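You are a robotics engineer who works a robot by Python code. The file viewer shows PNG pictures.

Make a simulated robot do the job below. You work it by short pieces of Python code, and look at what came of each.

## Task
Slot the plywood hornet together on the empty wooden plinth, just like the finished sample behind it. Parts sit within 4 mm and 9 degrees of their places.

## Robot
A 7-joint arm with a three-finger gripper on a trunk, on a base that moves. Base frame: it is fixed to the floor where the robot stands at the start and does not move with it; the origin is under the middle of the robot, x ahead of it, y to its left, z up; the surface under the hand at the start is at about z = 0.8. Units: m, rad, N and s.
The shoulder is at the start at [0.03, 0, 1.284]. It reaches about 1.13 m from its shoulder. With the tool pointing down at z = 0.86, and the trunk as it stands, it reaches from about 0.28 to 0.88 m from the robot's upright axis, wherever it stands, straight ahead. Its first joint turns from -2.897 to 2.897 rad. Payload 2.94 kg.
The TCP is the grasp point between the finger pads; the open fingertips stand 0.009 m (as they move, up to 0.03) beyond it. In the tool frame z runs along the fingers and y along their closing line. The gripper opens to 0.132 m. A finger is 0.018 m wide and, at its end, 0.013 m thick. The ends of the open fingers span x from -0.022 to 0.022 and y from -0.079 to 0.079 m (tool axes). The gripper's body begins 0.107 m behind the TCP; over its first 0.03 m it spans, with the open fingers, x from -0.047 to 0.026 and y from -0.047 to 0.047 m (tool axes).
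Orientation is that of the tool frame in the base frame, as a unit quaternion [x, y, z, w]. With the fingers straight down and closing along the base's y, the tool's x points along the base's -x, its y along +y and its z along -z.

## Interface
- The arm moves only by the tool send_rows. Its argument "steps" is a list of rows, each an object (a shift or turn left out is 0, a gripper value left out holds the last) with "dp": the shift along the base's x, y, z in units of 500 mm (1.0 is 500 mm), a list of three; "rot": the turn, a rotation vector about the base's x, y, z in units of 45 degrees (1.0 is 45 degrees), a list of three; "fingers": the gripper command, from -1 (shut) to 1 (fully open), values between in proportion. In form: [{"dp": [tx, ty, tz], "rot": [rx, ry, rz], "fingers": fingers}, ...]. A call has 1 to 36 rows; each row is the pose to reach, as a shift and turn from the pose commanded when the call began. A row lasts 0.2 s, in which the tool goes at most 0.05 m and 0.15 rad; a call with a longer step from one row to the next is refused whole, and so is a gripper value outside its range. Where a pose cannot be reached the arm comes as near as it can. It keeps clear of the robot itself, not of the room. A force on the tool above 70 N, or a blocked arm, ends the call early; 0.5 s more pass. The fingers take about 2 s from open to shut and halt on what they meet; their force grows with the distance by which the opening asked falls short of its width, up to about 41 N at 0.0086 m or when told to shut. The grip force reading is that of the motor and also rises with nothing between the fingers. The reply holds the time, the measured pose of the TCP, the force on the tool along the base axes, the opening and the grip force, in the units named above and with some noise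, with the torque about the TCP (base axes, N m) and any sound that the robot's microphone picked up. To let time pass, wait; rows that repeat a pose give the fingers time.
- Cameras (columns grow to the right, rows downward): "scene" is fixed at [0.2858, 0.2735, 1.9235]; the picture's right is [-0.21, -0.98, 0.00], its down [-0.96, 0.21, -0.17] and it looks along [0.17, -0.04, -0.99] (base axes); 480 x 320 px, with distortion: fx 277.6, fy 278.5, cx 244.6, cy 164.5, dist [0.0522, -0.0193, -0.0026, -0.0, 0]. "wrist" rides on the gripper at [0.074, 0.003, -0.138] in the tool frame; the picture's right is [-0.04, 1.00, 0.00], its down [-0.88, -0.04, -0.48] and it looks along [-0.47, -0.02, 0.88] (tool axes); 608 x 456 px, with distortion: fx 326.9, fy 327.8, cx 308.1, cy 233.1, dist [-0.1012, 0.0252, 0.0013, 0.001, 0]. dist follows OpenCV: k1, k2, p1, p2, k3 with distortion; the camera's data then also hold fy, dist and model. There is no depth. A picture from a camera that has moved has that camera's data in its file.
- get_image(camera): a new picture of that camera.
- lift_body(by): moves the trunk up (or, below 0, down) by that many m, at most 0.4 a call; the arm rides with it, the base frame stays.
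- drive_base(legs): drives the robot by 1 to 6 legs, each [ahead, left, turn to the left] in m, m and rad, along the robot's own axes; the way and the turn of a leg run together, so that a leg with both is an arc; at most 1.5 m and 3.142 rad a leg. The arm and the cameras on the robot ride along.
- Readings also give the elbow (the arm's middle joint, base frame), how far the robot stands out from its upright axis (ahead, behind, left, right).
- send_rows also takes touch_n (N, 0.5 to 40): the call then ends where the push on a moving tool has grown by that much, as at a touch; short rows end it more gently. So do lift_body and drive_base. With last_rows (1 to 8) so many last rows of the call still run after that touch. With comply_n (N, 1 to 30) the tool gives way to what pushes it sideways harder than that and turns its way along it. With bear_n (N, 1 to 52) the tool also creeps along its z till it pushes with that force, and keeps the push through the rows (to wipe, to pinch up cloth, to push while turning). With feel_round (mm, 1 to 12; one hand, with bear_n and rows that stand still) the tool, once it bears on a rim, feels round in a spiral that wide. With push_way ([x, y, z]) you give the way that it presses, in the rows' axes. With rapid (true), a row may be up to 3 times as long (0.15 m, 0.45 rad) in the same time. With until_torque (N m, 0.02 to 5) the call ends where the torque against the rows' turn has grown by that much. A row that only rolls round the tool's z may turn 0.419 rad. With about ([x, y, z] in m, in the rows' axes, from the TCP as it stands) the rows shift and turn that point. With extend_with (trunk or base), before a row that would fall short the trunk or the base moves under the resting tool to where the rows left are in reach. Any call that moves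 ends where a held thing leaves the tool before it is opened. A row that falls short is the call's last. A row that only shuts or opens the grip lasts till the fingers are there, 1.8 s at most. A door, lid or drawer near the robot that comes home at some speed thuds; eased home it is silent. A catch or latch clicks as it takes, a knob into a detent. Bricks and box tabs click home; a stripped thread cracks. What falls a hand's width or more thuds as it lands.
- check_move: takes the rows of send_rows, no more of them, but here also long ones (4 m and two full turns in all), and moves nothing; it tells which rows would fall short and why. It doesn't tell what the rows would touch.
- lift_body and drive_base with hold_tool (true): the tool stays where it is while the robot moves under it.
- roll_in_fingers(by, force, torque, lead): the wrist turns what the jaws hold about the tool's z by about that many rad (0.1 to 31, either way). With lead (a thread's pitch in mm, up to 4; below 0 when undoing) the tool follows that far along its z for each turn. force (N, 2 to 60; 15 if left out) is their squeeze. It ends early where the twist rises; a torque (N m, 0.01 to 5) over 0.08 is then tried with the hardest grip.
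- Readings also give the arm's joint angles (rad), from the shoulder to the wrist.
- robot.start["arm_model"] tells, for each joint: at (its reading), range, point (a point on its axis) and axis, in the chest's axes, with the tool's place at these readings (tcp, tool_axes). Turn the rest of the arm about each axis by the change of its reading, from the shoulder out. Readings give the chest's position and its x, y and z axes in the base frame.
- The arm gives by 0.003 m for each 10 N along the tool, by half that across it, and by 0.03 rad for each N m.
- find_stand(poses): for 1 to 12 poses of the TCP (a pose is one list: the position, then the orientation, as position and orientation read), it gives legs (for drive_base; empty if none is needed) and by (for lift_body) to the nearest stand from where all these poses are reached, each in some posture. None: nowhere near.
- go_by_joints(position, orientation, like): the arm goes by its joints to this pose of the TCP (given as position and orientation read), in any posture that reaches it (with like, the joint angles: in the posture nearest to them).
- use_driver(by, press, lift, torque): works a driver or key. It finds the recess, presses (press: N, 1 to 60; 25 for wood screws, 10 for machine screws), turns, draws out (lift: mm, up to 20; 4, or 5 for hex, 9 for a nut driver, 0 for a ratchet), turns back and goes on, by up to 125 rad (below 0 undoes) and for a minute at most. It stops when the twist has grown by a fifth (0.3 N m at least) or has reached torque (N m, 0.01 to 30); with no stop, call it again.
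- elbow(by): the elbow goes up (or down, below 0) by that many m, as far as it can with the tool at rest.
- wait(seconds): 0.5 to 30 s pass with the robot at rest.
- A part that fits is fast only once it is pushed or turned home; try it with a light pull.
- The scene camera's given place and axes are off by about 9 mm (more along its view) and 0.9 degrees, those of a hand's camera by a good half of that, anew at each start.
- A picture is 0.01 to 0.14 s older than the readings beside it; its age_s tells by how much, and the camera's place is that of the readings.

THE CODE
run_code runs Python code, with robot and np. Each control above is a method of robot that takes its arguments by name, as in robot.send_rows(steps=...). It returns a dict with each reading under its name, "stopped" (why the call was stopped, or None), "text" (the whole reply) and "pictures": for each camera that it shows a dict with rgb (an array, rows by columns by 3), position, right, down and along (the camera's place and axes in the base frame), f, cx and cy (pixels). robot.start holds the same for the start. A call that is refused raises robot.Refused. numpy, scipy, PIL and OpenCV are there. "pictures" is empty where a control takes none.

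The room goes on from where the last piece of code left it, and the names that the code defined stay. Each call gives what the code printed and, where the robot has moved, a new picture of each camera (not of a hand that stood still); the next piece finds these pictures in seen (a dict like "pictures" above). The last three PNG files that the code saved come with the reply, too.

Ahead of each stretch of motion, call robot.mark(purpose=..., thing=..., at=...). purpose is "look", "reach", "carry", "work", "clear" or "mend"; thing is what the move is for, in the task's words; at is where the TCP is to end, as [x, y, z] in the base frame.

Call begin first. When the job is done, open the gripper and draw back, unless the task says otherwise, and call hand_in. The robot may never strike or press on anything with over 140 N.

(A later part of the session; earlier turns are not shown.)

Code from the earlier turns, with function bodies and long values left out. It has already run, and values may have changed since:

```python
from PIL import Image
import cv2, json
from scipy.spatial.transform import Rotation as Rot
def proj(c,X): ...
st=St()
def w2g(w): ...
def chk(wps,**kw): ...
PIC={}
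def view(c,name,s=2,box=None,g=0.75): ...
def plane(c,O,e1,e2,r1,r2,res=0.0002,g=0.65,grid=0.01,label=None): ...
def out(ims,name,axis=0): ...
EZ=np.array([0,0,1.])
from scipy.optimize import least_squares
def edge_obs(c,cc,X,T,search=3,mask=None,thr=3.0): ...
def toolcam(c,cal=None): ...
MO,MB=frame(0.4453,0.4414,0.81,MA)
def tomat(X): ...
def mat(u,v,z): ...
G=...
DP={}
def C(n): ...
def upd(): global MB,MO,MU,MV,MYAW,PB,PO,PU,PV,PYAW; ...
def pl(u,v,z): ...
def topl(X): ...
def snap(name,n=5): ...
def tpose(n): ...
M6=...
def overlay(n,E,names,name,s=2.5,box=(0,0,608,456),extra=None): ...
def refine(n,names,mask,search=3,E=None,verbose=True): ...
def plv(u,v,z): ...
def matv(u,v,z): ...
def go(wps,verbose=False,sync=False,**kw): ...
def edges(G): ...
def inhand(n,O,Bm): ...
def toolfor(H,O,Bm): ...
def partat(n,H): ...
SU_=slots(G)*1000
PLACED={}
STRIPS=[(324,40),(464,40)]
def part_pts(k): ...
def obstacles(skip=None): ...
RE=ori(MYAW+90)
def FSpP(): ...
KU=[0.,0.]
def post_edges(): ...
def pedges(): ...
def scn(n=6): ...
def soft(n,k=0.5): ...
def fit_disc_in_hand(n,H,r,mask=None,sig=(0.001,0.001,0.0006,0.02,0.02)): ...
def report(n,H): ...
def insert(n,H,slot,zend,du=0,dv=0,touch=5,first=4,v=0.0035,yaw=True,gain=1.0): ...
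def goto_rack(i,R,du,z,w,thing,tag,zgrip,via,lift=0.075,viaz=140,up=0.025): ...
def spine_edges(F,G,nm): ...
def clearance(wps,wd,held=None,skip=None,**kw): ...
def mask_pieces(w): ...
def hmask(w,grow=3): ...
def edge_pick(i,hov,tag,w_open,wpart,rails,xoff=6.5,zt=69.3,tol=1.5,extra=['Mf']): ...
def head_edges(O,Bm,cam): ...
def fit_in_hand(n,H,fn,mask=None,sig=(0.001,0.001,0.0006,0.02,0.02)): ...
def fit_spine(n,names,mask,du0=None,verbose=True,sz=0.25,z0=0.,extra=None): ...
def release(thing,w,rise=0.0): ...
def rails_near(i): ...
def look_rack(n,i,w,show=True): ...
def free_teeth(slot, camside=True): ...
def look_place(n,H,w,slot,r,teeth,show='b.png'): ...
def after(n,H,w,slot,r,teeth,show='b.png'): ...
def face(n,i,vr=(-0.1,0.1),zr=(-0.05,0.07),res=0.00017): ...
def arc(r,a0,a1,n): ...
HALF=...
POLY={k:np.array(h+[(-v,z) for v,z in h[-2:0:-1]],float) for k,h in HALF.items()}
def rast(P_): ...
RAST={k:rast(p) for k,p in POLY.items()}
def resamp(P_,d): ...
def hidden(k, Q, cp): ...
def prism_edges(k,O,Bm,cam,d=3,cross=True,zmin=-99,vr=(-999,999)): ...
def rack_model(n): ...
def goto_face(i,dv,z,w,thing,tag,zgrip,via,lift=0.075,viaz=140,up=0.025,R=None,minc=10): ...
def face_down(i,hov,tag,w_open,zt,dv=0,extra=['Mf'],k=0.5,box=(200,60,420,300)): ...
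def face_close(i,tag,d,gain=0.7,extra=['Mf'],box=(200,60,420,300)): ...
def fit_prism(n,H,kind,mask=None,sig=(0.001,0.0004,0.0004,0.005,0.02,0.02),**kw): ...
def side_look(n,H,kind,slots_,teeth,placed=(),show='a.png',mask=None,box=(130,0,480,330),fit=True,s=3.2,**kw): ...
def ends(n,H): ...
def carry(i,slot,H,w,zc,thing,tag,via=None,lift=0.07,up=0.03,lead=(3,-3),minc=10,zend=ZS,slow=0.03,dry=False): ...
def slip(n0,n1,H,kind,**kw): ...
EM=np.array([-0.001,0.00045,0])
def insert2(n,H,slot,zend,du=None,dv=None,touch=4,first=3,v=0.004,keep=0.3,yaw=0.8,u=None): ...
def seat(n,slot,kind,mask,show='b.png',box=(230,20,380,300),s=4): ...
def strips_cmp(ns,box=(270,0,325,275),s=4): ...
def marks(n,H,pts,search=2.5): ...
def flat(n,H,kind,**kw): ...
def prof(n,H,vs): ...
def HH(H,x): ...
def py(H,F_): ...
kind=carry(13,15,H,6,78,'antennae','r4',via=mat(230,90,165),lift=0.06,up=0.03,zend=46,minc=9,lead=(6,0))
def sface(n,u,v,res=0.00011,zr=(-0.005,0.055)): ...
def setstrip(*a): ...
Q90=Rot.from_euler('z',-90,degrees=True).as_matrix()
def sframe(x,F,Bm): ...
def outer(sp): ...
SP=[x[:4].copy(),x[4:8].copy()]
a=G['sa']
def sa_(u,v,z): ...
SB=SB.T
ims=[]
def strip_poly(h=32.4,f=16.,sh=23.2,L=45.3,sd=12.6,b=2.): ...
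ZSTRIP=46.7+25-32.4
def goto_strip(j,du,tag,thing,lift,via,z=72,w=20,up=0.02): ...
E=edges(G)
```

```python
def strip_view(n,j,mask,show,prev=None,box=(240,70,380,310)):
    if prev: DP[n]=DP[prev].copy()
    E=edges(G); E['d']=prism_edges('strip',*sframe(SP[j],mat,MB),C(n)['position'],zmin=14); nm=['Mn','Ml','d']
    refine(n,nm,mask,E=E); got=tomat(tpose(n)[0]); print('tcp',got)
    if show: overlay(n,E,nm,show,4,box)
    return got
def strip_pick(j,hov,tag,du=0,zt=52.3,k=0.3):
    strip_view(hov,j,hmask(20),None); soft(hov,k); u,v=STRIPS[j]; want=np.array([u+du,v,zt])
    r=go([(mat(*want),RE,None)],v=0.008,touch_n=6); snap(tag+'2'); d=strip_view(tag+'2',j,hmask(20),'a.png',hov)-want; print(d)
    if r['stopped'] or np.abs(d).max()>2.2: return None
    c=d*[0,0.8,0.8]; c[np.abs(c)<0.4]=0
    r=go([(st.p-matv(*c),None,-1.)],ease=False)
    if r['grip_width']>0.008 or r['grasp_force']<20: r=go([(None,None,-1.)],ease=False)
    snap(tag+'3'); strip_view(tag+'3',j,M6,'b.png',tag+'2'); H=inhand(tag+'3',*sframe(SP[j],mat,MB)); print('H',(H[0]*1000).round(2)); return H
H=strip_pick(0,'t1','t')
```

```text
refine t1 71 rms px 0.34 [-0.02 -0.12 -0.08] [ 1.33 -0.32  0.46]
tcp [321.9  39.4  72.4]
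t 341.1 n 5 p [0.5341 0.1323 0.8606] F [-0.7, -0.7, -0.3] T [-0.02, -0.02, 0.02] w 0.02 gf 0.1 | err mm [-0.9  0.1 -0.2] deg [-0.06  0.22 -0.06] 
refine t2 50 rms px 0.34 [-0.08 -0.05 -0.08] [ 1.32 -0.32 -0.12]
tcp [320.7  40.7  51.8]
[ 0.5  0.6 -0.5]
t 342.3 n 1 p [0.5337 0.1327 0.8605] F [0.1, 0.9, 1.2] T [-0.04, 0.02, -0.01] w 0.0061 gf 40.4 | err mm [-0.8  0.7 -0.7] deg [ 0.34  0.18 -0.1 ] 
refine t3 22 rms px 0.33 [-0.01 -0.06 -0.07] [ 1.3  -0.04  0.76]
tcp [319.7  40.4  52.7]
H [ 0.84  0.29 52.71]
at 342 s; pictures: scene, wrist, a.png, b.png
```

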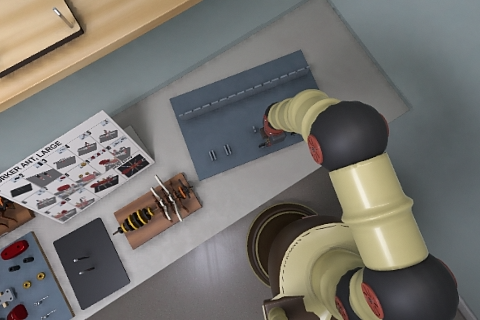

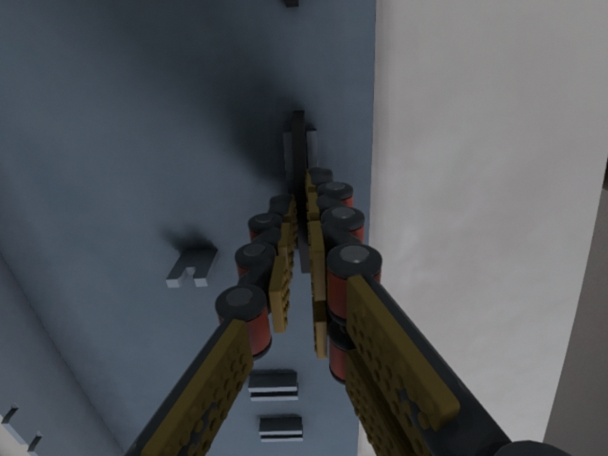

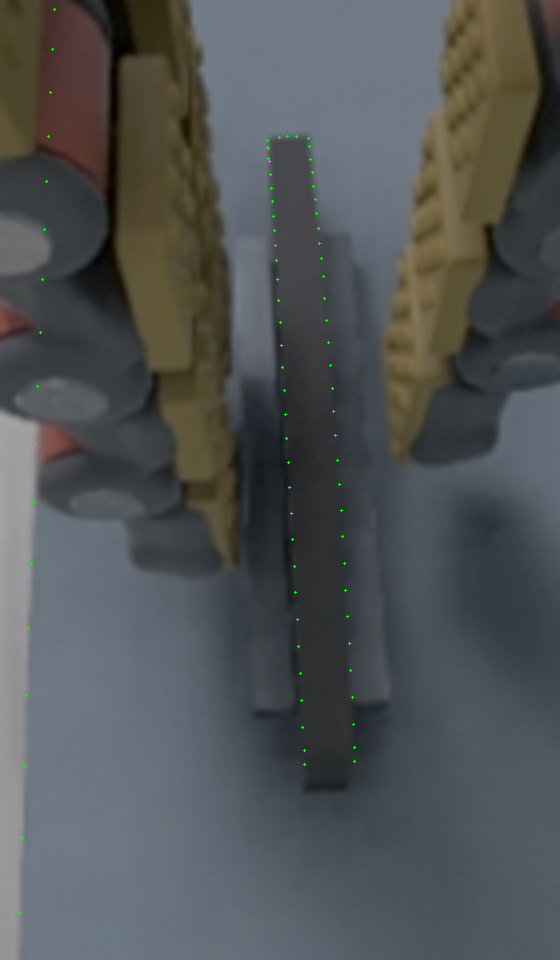

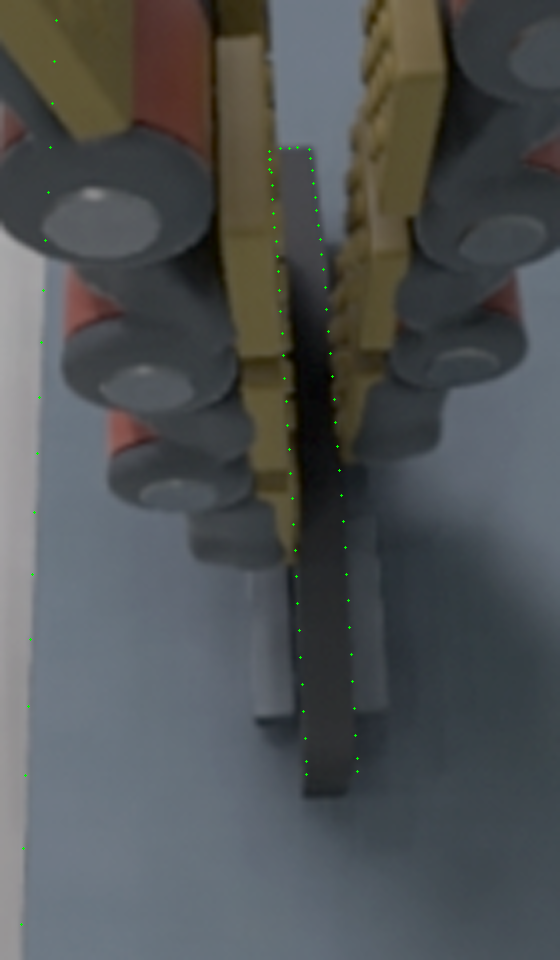

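```python
PSTRIPS=[]
_obst0=obstacles
def obstacles(skip=None):
    L=[_obst0(skip)]
    for s in PSTRIPS:
        O,Bm=sframe([61,14.5*s,ZSTRIP,0],pl,PB); L.append(part_pts('strip')@Bm.T+O)
    return np.concatenate(L)
def carry_strip(j,side,H,thing,tag,via,lift=0.05,up=0.035,zc=73.5):
    keep=list(STRIPS); STRIPS[:]=[s for s in keep if abs(s[0]-SP[j][0])>5]
    held=H[1].apply(part_pts('strip'))+H[0]; p0=st.p.copy()
    tgt,Rt=toolfor(H,*sframe([61+KU[0],14.5*side+KU[1],zc,0],pl,PB))
    wp=[(p0+[0,0,0.012],None,None),(p0+[0,0,lift],None,None),(via,None,None),(tgt+[0,0,up]+plv(6,0,0),Rt,None),(tgt,None,None)]
    kw=dict(blend=[0,0.03,0.1,0.022],v=[0.008,0.028,0.044,0.044,0.012]); cl=clearance(wp,6,held,**kw); print(cl)
    if min(min(x) for x in cl[3:-4])<10: STRIPS[:]=keep; raise Exception('clearance')
    robot.mark(purpose='carry',thing=thing,at=(tgt-[0,0,(zc-ZSTRIP-8)/1000]).tolist())
    r=go(wp,**kw); snap(tag)
# better notch outline: the mouths are chamfered
top=arc(25.3,90,66.2,4)+[(11.3,21.8),(11.3,5.2),(17.7,5.2),(17.7,15.2),(19.4,16.5)]
for k in ('legs','wingL','wingS'):
    h=top+HALF[k][8:]; POLY[k]=np.array(h+[(-v,z) for v,z in h[-2:0:-1]],float); RAST[k]=rast(POLY[k])
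soft('t3',0.4)
carry_strip(0,1,H,'first black thorax strip','t4',via=mat(120,15,165))
view(PIC['t4'],'a.png',3,box=(130,0,480,380),g=0.6)
```

```text
[(71, 49), (72, 48), (72, 48), (81, 52), (109, 78), (151, 121), (193, 164), (157, 131), (124, 95), (91, 62), (58, 26), (40, 20), (39, 22), (45, 24), (42, 28), (33, 21), (24, 13), (20, 8), (18, 6)]
t 346.5 n 19 p [0.3974 0.5677 0.9513] F [0.0, -0.4, -0.2] T [-0.01, 0.02, 0.02] w 0.0061 gf 39.5 | err mm [-2.1  0.7  0. ] deg [-0.1   0.19 -0.12]
at 346 s; pictures: scene, wrist, a.png
```

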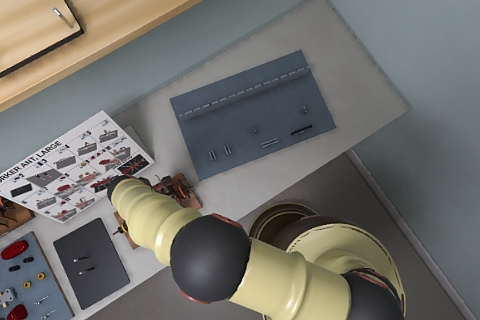

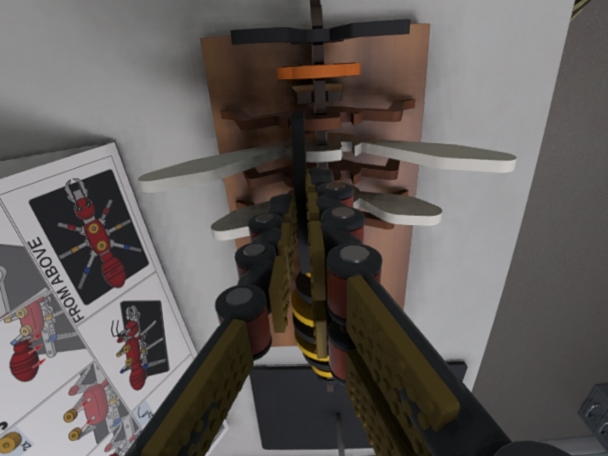

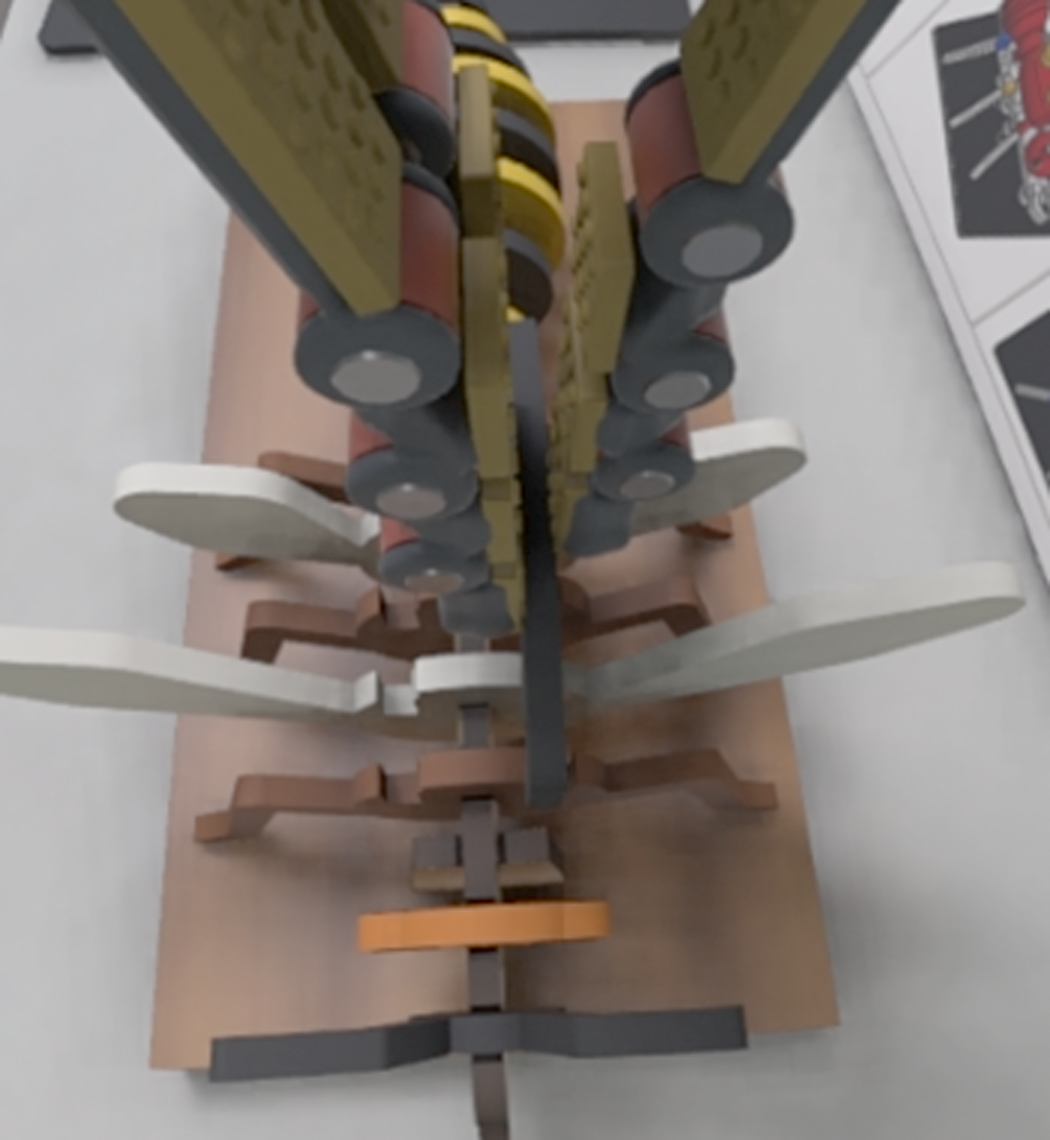

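```python
ZS2=46.8
def smask(n,H,grow=3):
    t=toolcam(PIC[n]); uv=proj(t,H[1].apply(part_pts('strip'))+H[0]); m=np.zeros((456,608),np.uint8); cv2.fillConvexPoly(m,cv2.convexHull(uv.round().astype(np.int32)),1)
    return cv2.dilate(m,np.ones((2*grow+1,)*2,np.uint8)).astype(bool)
def plate_fit(n,slot,mask,zmin=4,vr=(-26,26),sig=(0.002,0.002,0.0002,0.01,0.01,0.02)):
    c=C(n); cam=c['position']; kind=PLACED[slot]; x=np.zeros(6); O0=pl(SU_[slot-1],0,ZS2)
    def P_(x): return O0+PB@x[:3],PB@Rot.from_rotvec(x[3:]).as_matrix()
    for sr in (3,2,1.5):
        O,Bm=P_(x); X,T=prism_edges(kind,O,Bm,cam,d=1.5,zmin=zmin,vr=vr); uv,nn,ok=edge_obs(PIC[n],c,X,T,search=sr,mask=mask,thr=3); L=((X-O)@Bm)[ok]
        def res(x):
            O,Bm=P_(x); e=((proj(c,L@Bm.T+O)-uv[ok])*nn[ok]).sum(1)/0.5; return np.r_[e/(1+e*e/4)**.3,x/np.array(sig)]
        x=least_squares(res,x,x_scale=0.001).x
    O,Bm=P_(x); nt=[(topl(O+Bm@np.array([0,s*0.0145,0.012]))-[SU_[slot-1],14.5*s,0])[:2].round(1) for s in (-1,1)]
    print('slot',slot,'off',(x[:3]*1000).round(2),'deg',np.degrees(x[3:]).round(2),ok.sum(),'notches near/far',nt); return O,Bm,nt
def strip_ends(n,H):
    t=toolcam(PIC[n]); o=[]
    for y,z in ((45.3,3.0),(-44.6,21.7)):
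        X=H[1].apply(np.array([(x,y,z) for x in (-1.5,-0.5,0.5,1.5)])/1000)+H[0]; T=np.tile(H[1].apply([1,0,0]),(4,1))
        uv,nn,ok=edge_obs(PIC[n],t,X,T,search=3,thr=1); g=(proj(t,X+H[1].apply([0,0.001,0]))-proj(t,X))[:,1].mean()
        o.append(((uv[:,1]-proj(t,X)[:,1])/g).round(2))
    return o
def strip_look(n,H,plates=(12,13),show='a.png',mask=None,fit=True):
    m=(M6 if mask is None else mask); m=m|smask(n,H) if H is not None else m
    refine(n,['Pn','Pf','Pl','Pr'],m,E=pedges()); cam=C(n)['position']; E=pedges(); nm=['Pn','Pf','Pl','Pr']; NT={}
    for j in plates:
        O,Bm,nt=plate_fit(n,j,m); NT[j]=nt; E['p%d'%j]=prism_edges(PLACED[j],O,Bm,cam,d=2,zmin=4,vr=(-26,26)); nm.append('p%d'%j)
    if H is not None:
        if fit: H=fit_prism(n,H,'strip',sig=(0.001,1e-6,1e-6,1e-6,0.004,0.02),zmin=14)
        print('ends',strip_ends(n,H)); O,Rk=partat(n,H); print('strip at',topl(O),'deg',(Rot.from_matrix(PB).inv()*Rk*Rot.from_matrix(Q90).inv()).as_rotvec(degrees=True).round(2))
        E['d']=prism_edges('strip',O,Rk.as_matrix(),cam); nm.append('d')
    overlay(n,E,nm,show,5.5,(220,70,390,290)); return H,NT
for n in ('t2','t3'): print(n,strip_ends(n,inhand(n,*sframe(SP[0],mat,MB))))
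Hs,NT=strip_look('t4',H,plates=(11,12,13))
```

```text
t2 [array([0.74, 0.7 , 0.67, 0.67]), array([-0.05, -0.04, -0.03, -0.03])]
t3 [array([0.08, 0.12, 0.1 , 0.09]), array([-0.17, -0.14, -0.18, -0.23])]
refine t4 52 rms px 0.21 [-0.06 -0.01 -0.01] [ 0.05 -0.38 -0.12]
slot 11 off [-0.33  0.54  0.01] deg [-0.79  0.05  0.65] 28 notches near/far [array([-0.2,  0.7]), array([-0.5,  0.7])]
slot 12 off [0.29 0.03 0.04] deg [-1.05  0.13 -0.08] 52 notches near/far [array([0.3, 0.3]), array([0.3, 0.2])]
slot 13 off [ 0.17  0.44 -0.02] deg [-0.73  0.05  0.23] 58 notches near/far [array([0.2, 0.6]), array([0.1, 0.6])]
in-hand shift mm [-0.53 -0.   -0.  ] deg [ 0.   -0.   -0.82] 93 101
ends [array([-0.13, -0.01,  1.14,  1.21]), array([-0.6 , -1.3 , -1.96, -2.57])]
strip at [60.6 13.3 73.3] deg [-0.22 -0.09 -0.95]
at 346 s; pictures: a.png
```

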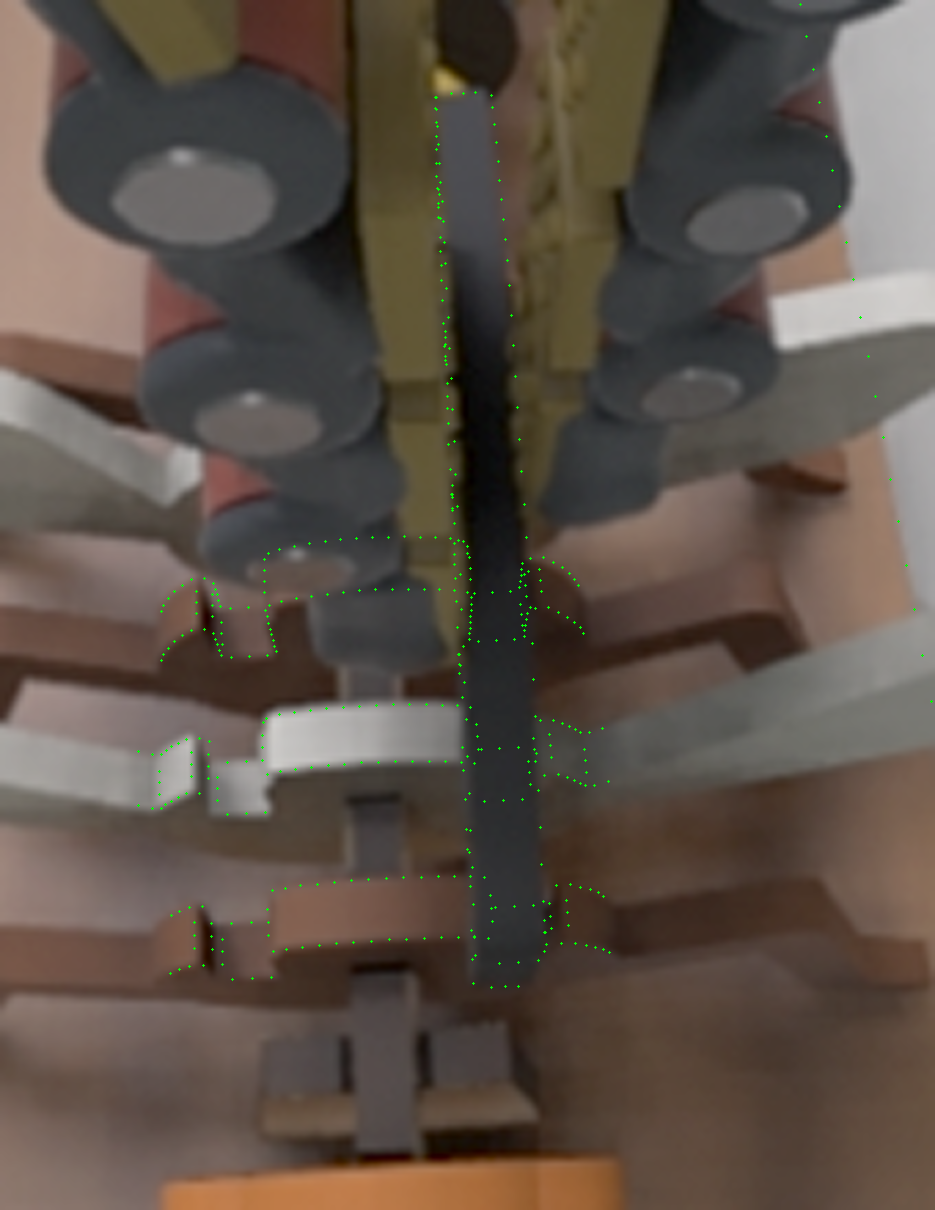

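```python
def insert_strip(n,H,side,du,dv,zend,touch=3,keep=0.35,yaw0=0.):
    O,Rk=partat(n,H); o=topl(O); e=st.pa-st.p; ch=((1-keep)*(EM-e))@PB*1000
    d=np.array([61+du-o[0],14.5*side+dv-o[1]])-ch[:2]
    ang=(Rot.from_matrix(PB).inv()*Rk*Rot.from_matrix(Q90).inv()).as_rotvec()[2]-np.radians(yaw0)
    dR=Rot.from_rotvec([0,0,-ang*0.9 if abs(ang)>np.radians(0.25) else 0]); lever=O-tpose(n)[0]; p0=st.p+lever-dR.apply(lever); dz=zend-o[2]+e[2]*700
    print('correction',d.round(2),'expected drift',ch[:2].round(2),'down',round(dz,1))
    return go([(p0+plv(*d,-2),dR*st.R,None),(p0+plv(*d,dz),None,None)],v=[0.001,0.003],ease=False,blend=0,touch_n=touch)
r=insert_strip('t4',Hs,1,0.1,0.45,47.5)
snap('t5'); Hs2,NT=strip_look('t5',Hs,plates=(12,13)); print(topl(tpose('t5')[0]))
```

```text
correction [0.11 1.06] expected drift [0.39 0.59] down -25.8
t 349.2 n 11 p [0.4001 0.5662 0.9247] F [0.0, 0.6, -0.5] T [0.02, 0.03, 0.02] w 0.0061 gf 39.9 | err mm [-0.4 -1.  -0.8] deg [ 0.25  0.01 -0.22] 
refine t5 58 rms px 0.3 [ 0.09 -0.02  0.  ] [ 0.12  0.14 -0.04]
slot 12 off [0.3  0.01 0.02] deg [-1.4  -0.09  1.95] 57 notches near/far [array([0.8, 0.3]), array([-0.2,  0.3])]
slot 13 off [-0.02  0.7   0.04] deg [-0.38 -0.02  0.41] 60 notches near/far [array([0.1, 0.8]), array([-0.1,  0.8])]
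in-hand shift mm [ 0.09 -0.    0.  ] deg [-0.    0.04 -0.12] 96 101
ends [array([-0.01,  0.  ,  0.12, -1.58]), array([-0.59, -0.63, -0.63, -0.6 ])]
strip at [61.8 16.  47. ] deg [ 0.16  0.31 -0.31]
[61.5 15.8 99.7]
at 349 s; pictures: scene, wrist, a.png
```

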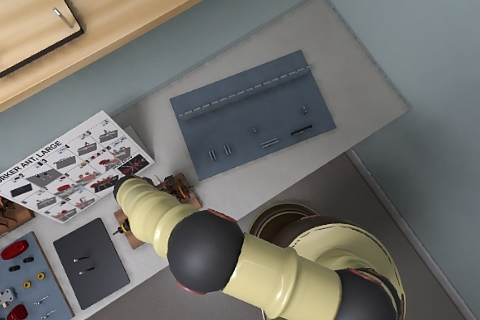

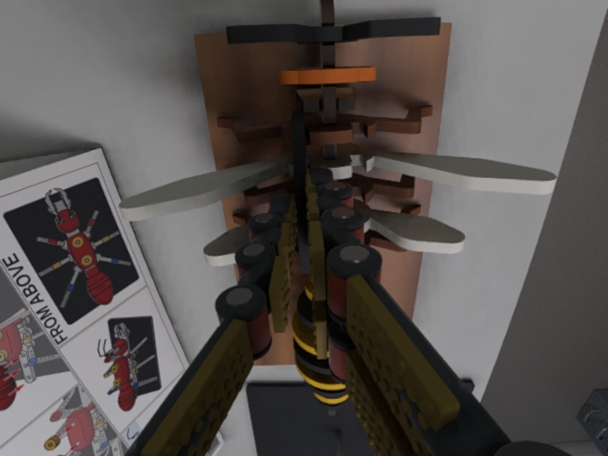

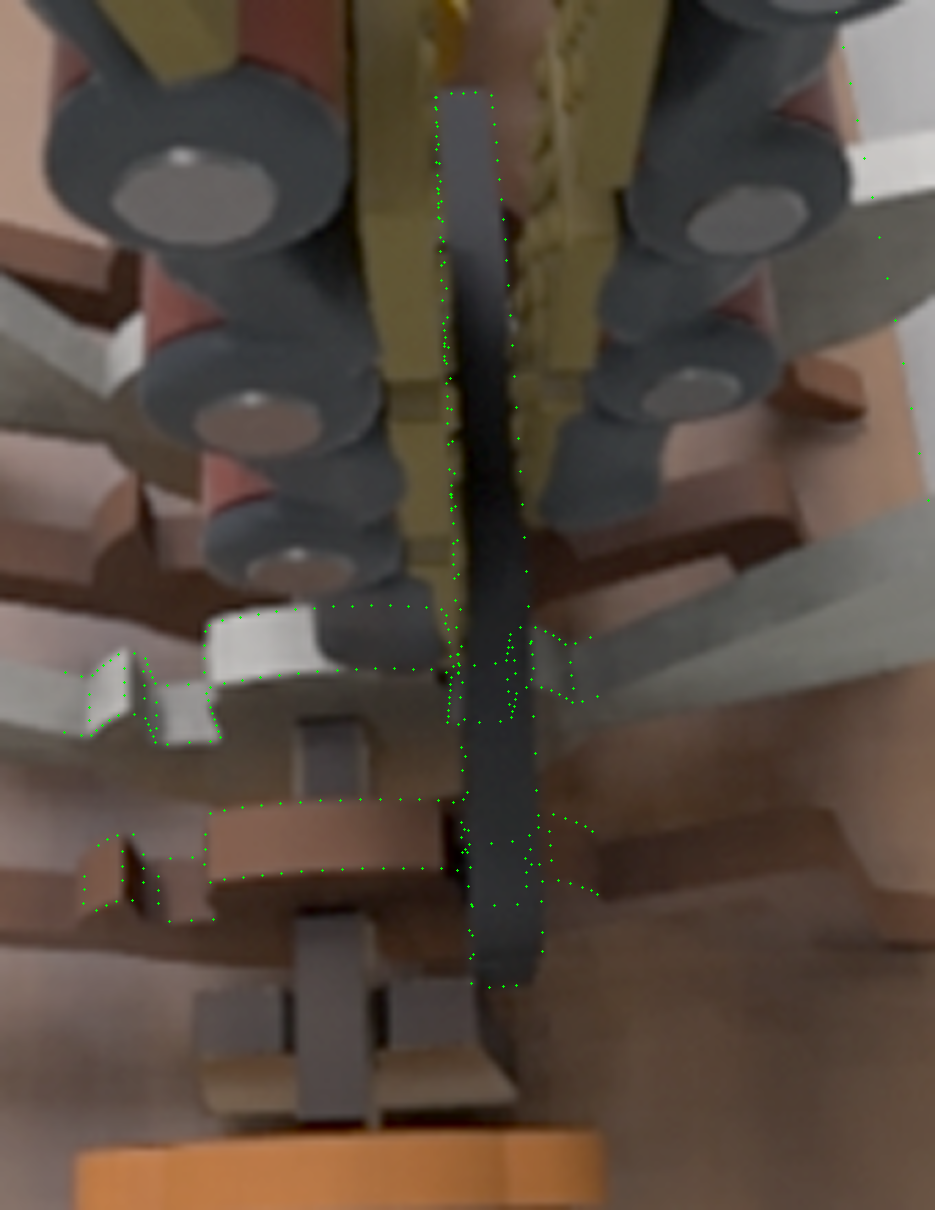

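```python
release('first black thorax strip',13)
snap('t6')
def strip_seat(n,side,mask,plates=(12,13),show='a.png',box=(220,70,390,290),s=5.5):
    refine(n,['Pn','Pf','Pl','Pr'],mask,E=pedges()); c=C(n); cam=c['position']; best=None
    for z0 in (0,2,4,6,8):
        x=np.array([KU[0],0.4,z0,0,0.])
        def P_(x):
            O,Bm=sframe([61+x[0],14.5*side+x[1],ZSTRIP+x[2],x[3]],pl,PB); B2=Bm@Rot.from_euler('x',x[4],degrees=True).as_matrix(); return O+(Bm-B2)@[0,0,0.02],B2
        for sr in (3,2,1.5):
            O,Bm=P_(x); X,T=prism_edges('strip',O,Bm,cam,d=2,zmin=14); uv,nn,ok=edge_obs(PIC[n],c,X,T,search=sr,mask=mask,thr=3); L=((X-O)@Bm)[ok]
            def res(x):
                O,Bm=P_(x); e=((proj(c,L@Bm.T+O)-uv[ok])*nn[ok]).sum(1)/0.5; return np.r_[e/(1+e*e/4)**.3,(x-[KU[0],0.4,0,0,0])/[0.6,1,8,1,1]]
            sol=least_squares(res,x); x=sol.x
        sc=(np.abs(sol.fun[:-5])<1).sum(); print(z0,x.round(2),sc,ok.sum())
    E={'d':prism_edges('strip',*sframe([61+KU[0],14.5*side+0.4,ZSTRIP,0],pl,PB),cam,zmin=14)}; overlay(n,E,['d'],show,s,box)
strip_seat('t6',1,hmask(13,2))
Image.fromarray(strips_cmp(['t5','t6'],box=(260,90,360,290),s=5)).save('b.png')
```

```text
t 350.0 n 1 p [0.4    0.5669 0.9237] F [-0.1, -0.6, -0.4] T [0.0, 0.02, -0.03] w 0.013 gf 0.0 | err mm [-0.4 -0.3 -1.8] deg [ 0.19  0.13 -0.25] ['mean force: [-0.39, -0.09, 0.03]']
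refine t6 59 rms px 0.26 [ 0.05 -0.    0.03] [0.09 0.02 0.78]
0 [ 1.12  0.95  2.84 -0.13  1.2 ] 71 90
2 [ 1.12  0.95  2.84 -0.13  1.2 ] 71 90
4 [0.3  0.6  9.92 0.11 0.12] 61 73
6 [0.34 0.66 9.44 0.03 0.18] 61 80
8 [0.35 0.65 9.55 0.05 0.19] 61 80
at 350 s; pictures: scene, wrist, a.png, b.png
```

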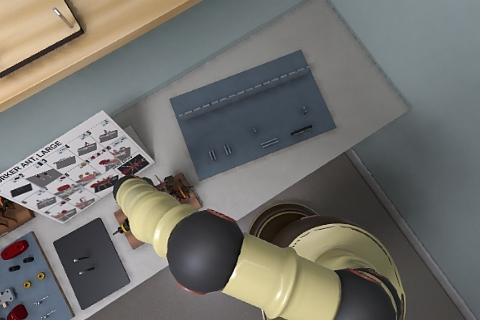

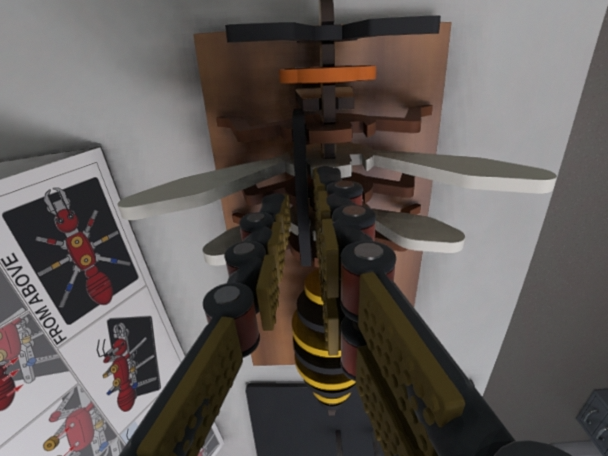

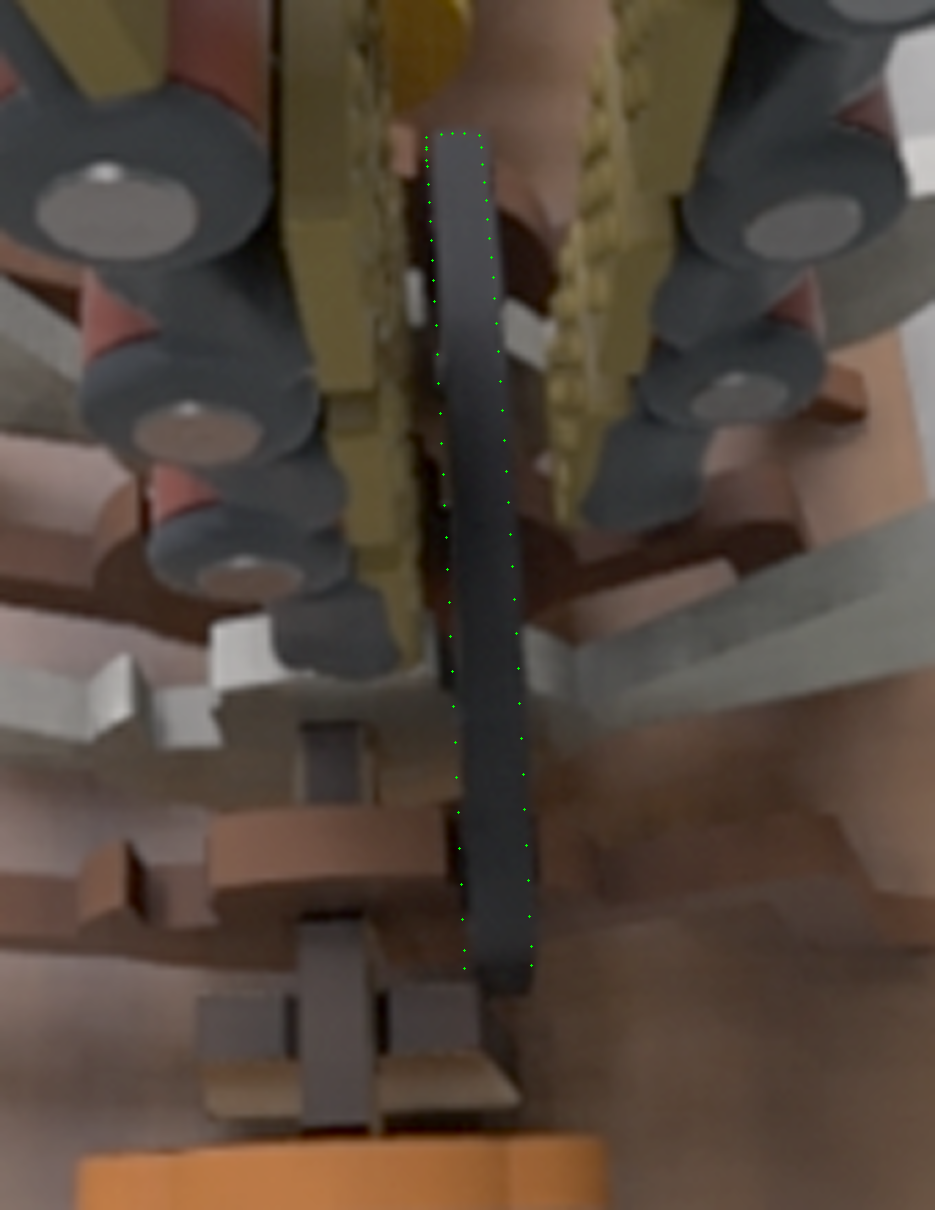

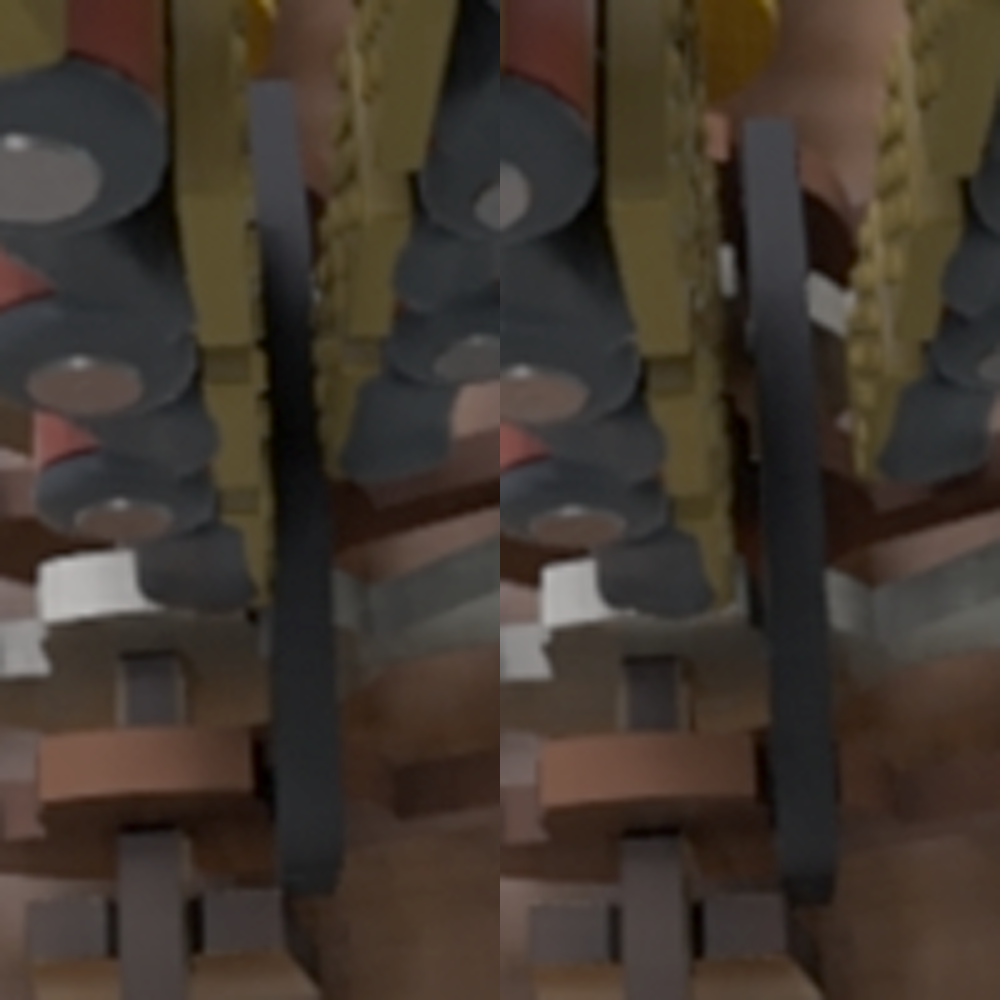

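```python
PSTRIPS.append(1)
STRIPS[:]=[(320.2,40.1),(460.1,40.1)]
goto_strip(1,11,'u1','second black thorax strip',0.07,mat(200,10,140))
STRIPS[:]=[(320.2,40.1),(460.1,40.1)]
strip_view('u1',1,hmask(20),'a.png',box=(200,20,420,310))
```

```text
[4, 9, 29, 46, 39, 39, 51, 84, 120, 119, 89, 67, 59, 52, 45, 37, 30, 24, 19, 15, 14]
21 every row is in reach
t 355.3 n 21 p [ 0.559  -0.0157  0.8805] F [0.6, -0.1, 0.7] T [-0.01, 0.0, 0.01] w 0.0201 gf 0.2 | err mm [ 0.5  1.1 -0.1] deg [ 0.03 -0.09 -0.09] 
refine u1 73 rms px 0.54 [-0.05  0.04 -0.1 ] [ 0.89 -0.27  0.13]
tcp [470.6  41.6  72. ]
at 355 s; pictures: scene, wrist, a.png
```

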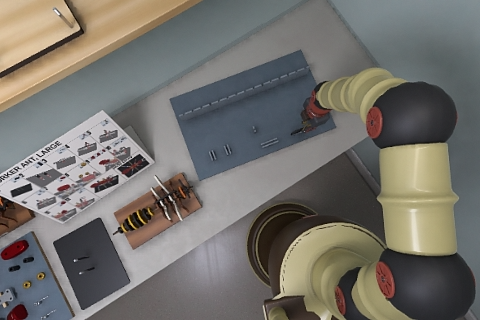

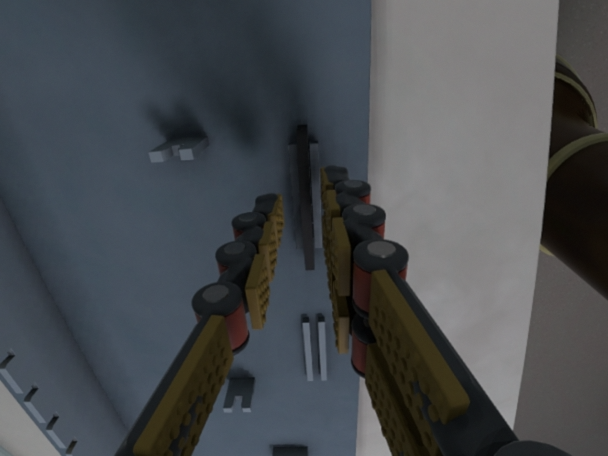

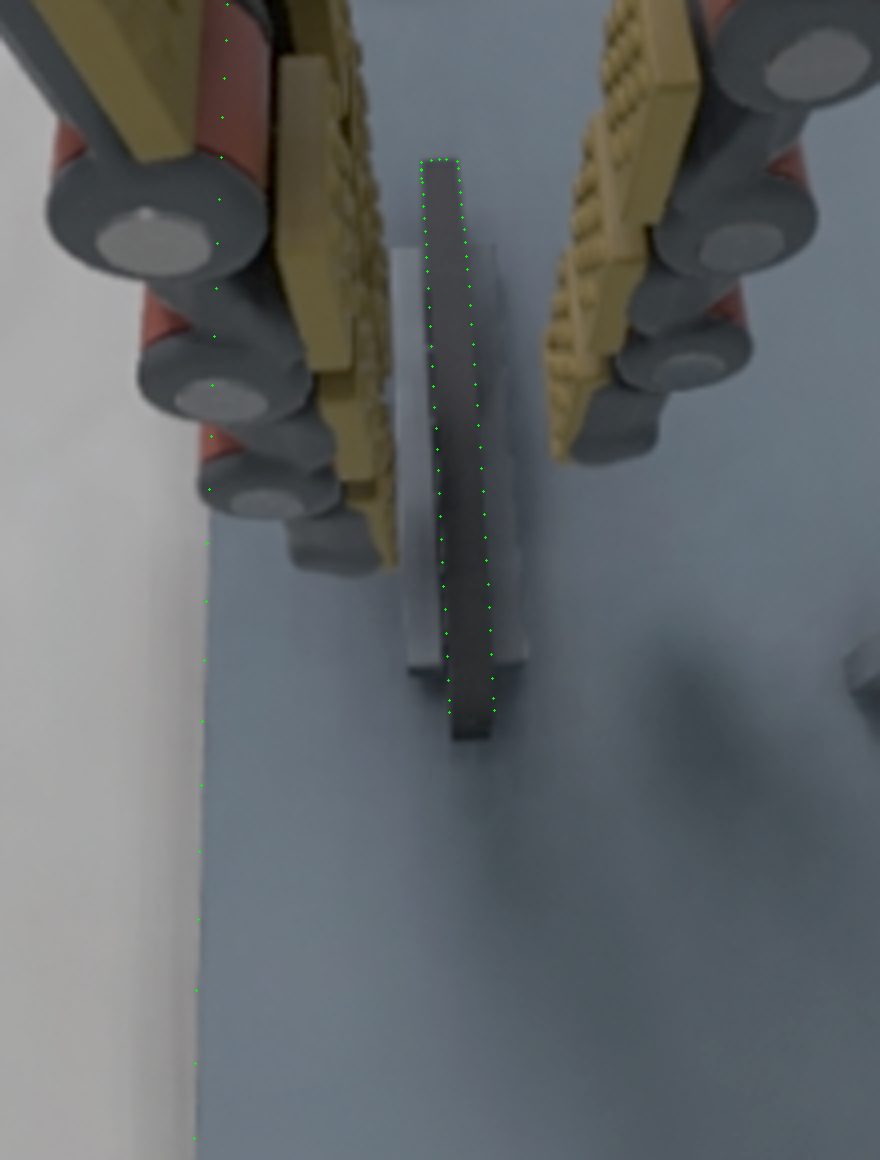

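```python
H=strip_pick(1,'u1','u',du=11,zt=52.0,k=0.35)
if H is not None:
    for n in ('u2','u3'): print(n,strip_ends(n,inhand(n,*sframe(SP[1],mat,MB))))
```

```text
refine u1 73 rms px 0.54 [-0.05  0.04 -0.1 ] [ 0.89 -0.27  0.13]
tcp [470.6  41.6  72. ]
t 356.9 n 5 p [ 0.5575 -0.0167  0.8597] F [-0.2, 0.7, -0.5] T [-0.01, -0.03, -0.01] w 0.0201 gf 0.0 | err mm [-1.1  0.2 -0.9] deg [ 0.05 -0.07 -0.11] 
refine u2 53 rms px 0.42 [ 0.03  0.01 -0.14] [1.41 0.22 1.08]
tcp [470.7  40.6  52.2]
[-0.4  0.5  0.2]
t 358.0 n 1 p [ 0.5574 -0.0171  0.8599] F [-0.2, -0.7, 0.6] T [0.01, -0.04, 0.02] w 0.006 gf 37.4 | err mm [-0.8 -0.2 -0.6] deg [ 0.03 -0.06 -0.08] 
refine u3 21 rms px 0.19 [-0.   -0.05 -0.12] [0.78 0.09 0.21]
tcp [471.2  39.9  51.6]
H [-11.08  -0.01  51.59]
u2 [array([0.44, 0.47, 0.51, 0.58]), array([-0.06, -0.04, -0.  ,  0.03])]
u3 [array([0.66, 0.62, 0.62, 0.68]), array([0.73, 0.69, 0.68, 0.65])]
at 358 s; pictures: scene, wrist, a.png, b.png
```

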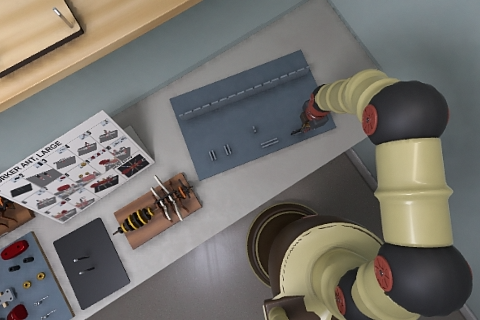

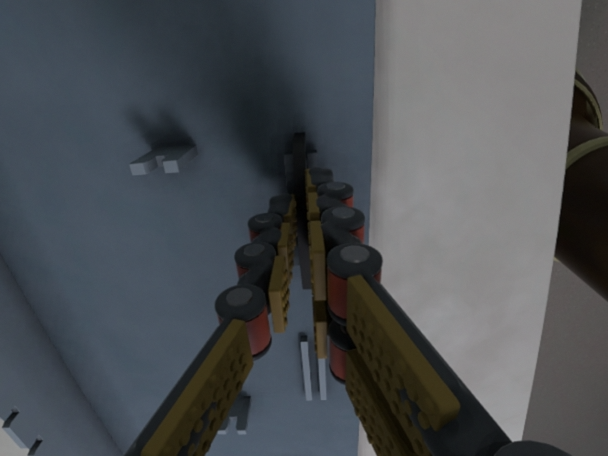

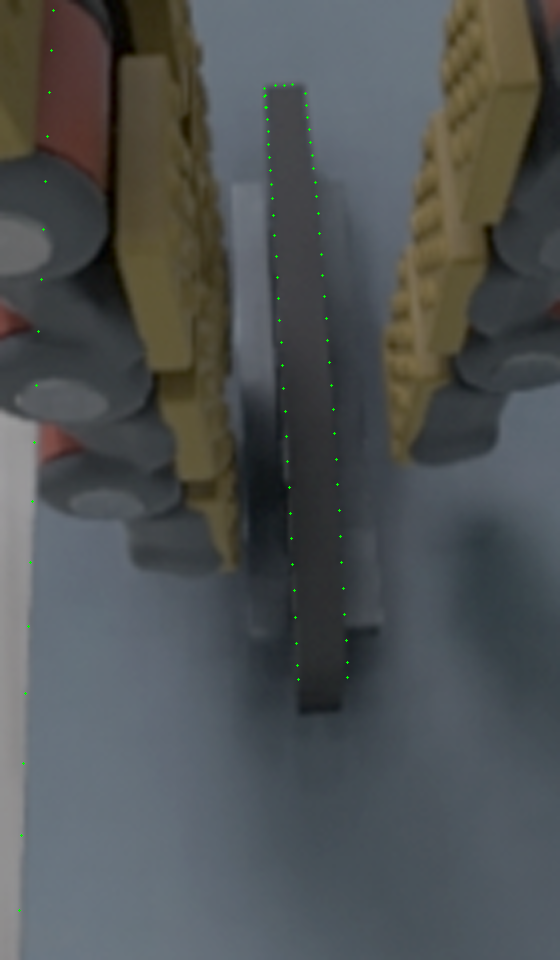

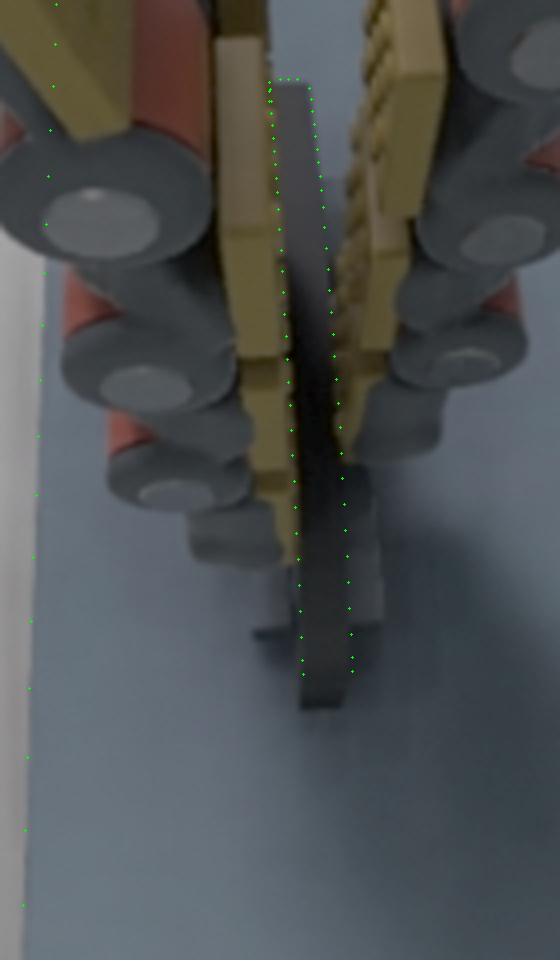

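```python
H=(H[0]+H[1].apply([0,0.0005,-0.0002]),H[1])
soft('u3',0.4); STRIPS[:]=[(460.1,40.1)]
carry_strip(1,-1,H,'second black thorax strip','u4',via=mat(150,0,175),up=0.04)
Hs,NT=strip_look('u4',H,plates=(12,13)); print(topl(tpose('u4')[0]))
```

```text
[(193, 215), (194, 214), (195, 213), (197, 214), (203, 216), (210, 221), (216, 227), (223, 233), (230, 227), (225, 188), (188, 151), (154, 115), (117, 83), (80, 47), (51, 30), (45, 29), (45, 29), (47, 29), (42, 29), (31, 21), (23, 13), (19, 8), (17, 6)]
t 363.8 n 23 p [0.3731 0.5464 0.9502] F [-0.6, 0.0, 0.2] T [0.02, -0.01, -0.01] w 0.006 gf 40.0 | err mm [-2.2 -0.2 -0.1] deg [ 0.09  0.12 -0.17] 
refine u4 64 rms px 0.29 [0.06 0.05 0.04] [ 0.17 -0.63 -0.16]
slot 12 off [0.48 0.92 0.02] deg [ 0.99 -0.1   1.36] 44 notches near/far [array([0.8, 0.7]), array([0.1, 0.7])]
slot 13 off [0.07 0.27 0.02] deg [0.93 0.28 0.98] 41 notches near/far [array([0.4, 0.1]), array([-0.1,  0.1])]
in-hand shift mm [-0.18 -0.    0.  ] deg [-0.    0.01 -0.64] 88 99
ends [array([0.11, 0.06, 0.07, 0.11]), array([-1.92, -1.43, -0.64, -0.45])]
strip at [ 61.1 -16.4  73.3] deg [-0.1   0.19 -0.77]
[ 71.9 -16.7 125.1]
at 364 s; pictures: scene, wrist, a.png
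```

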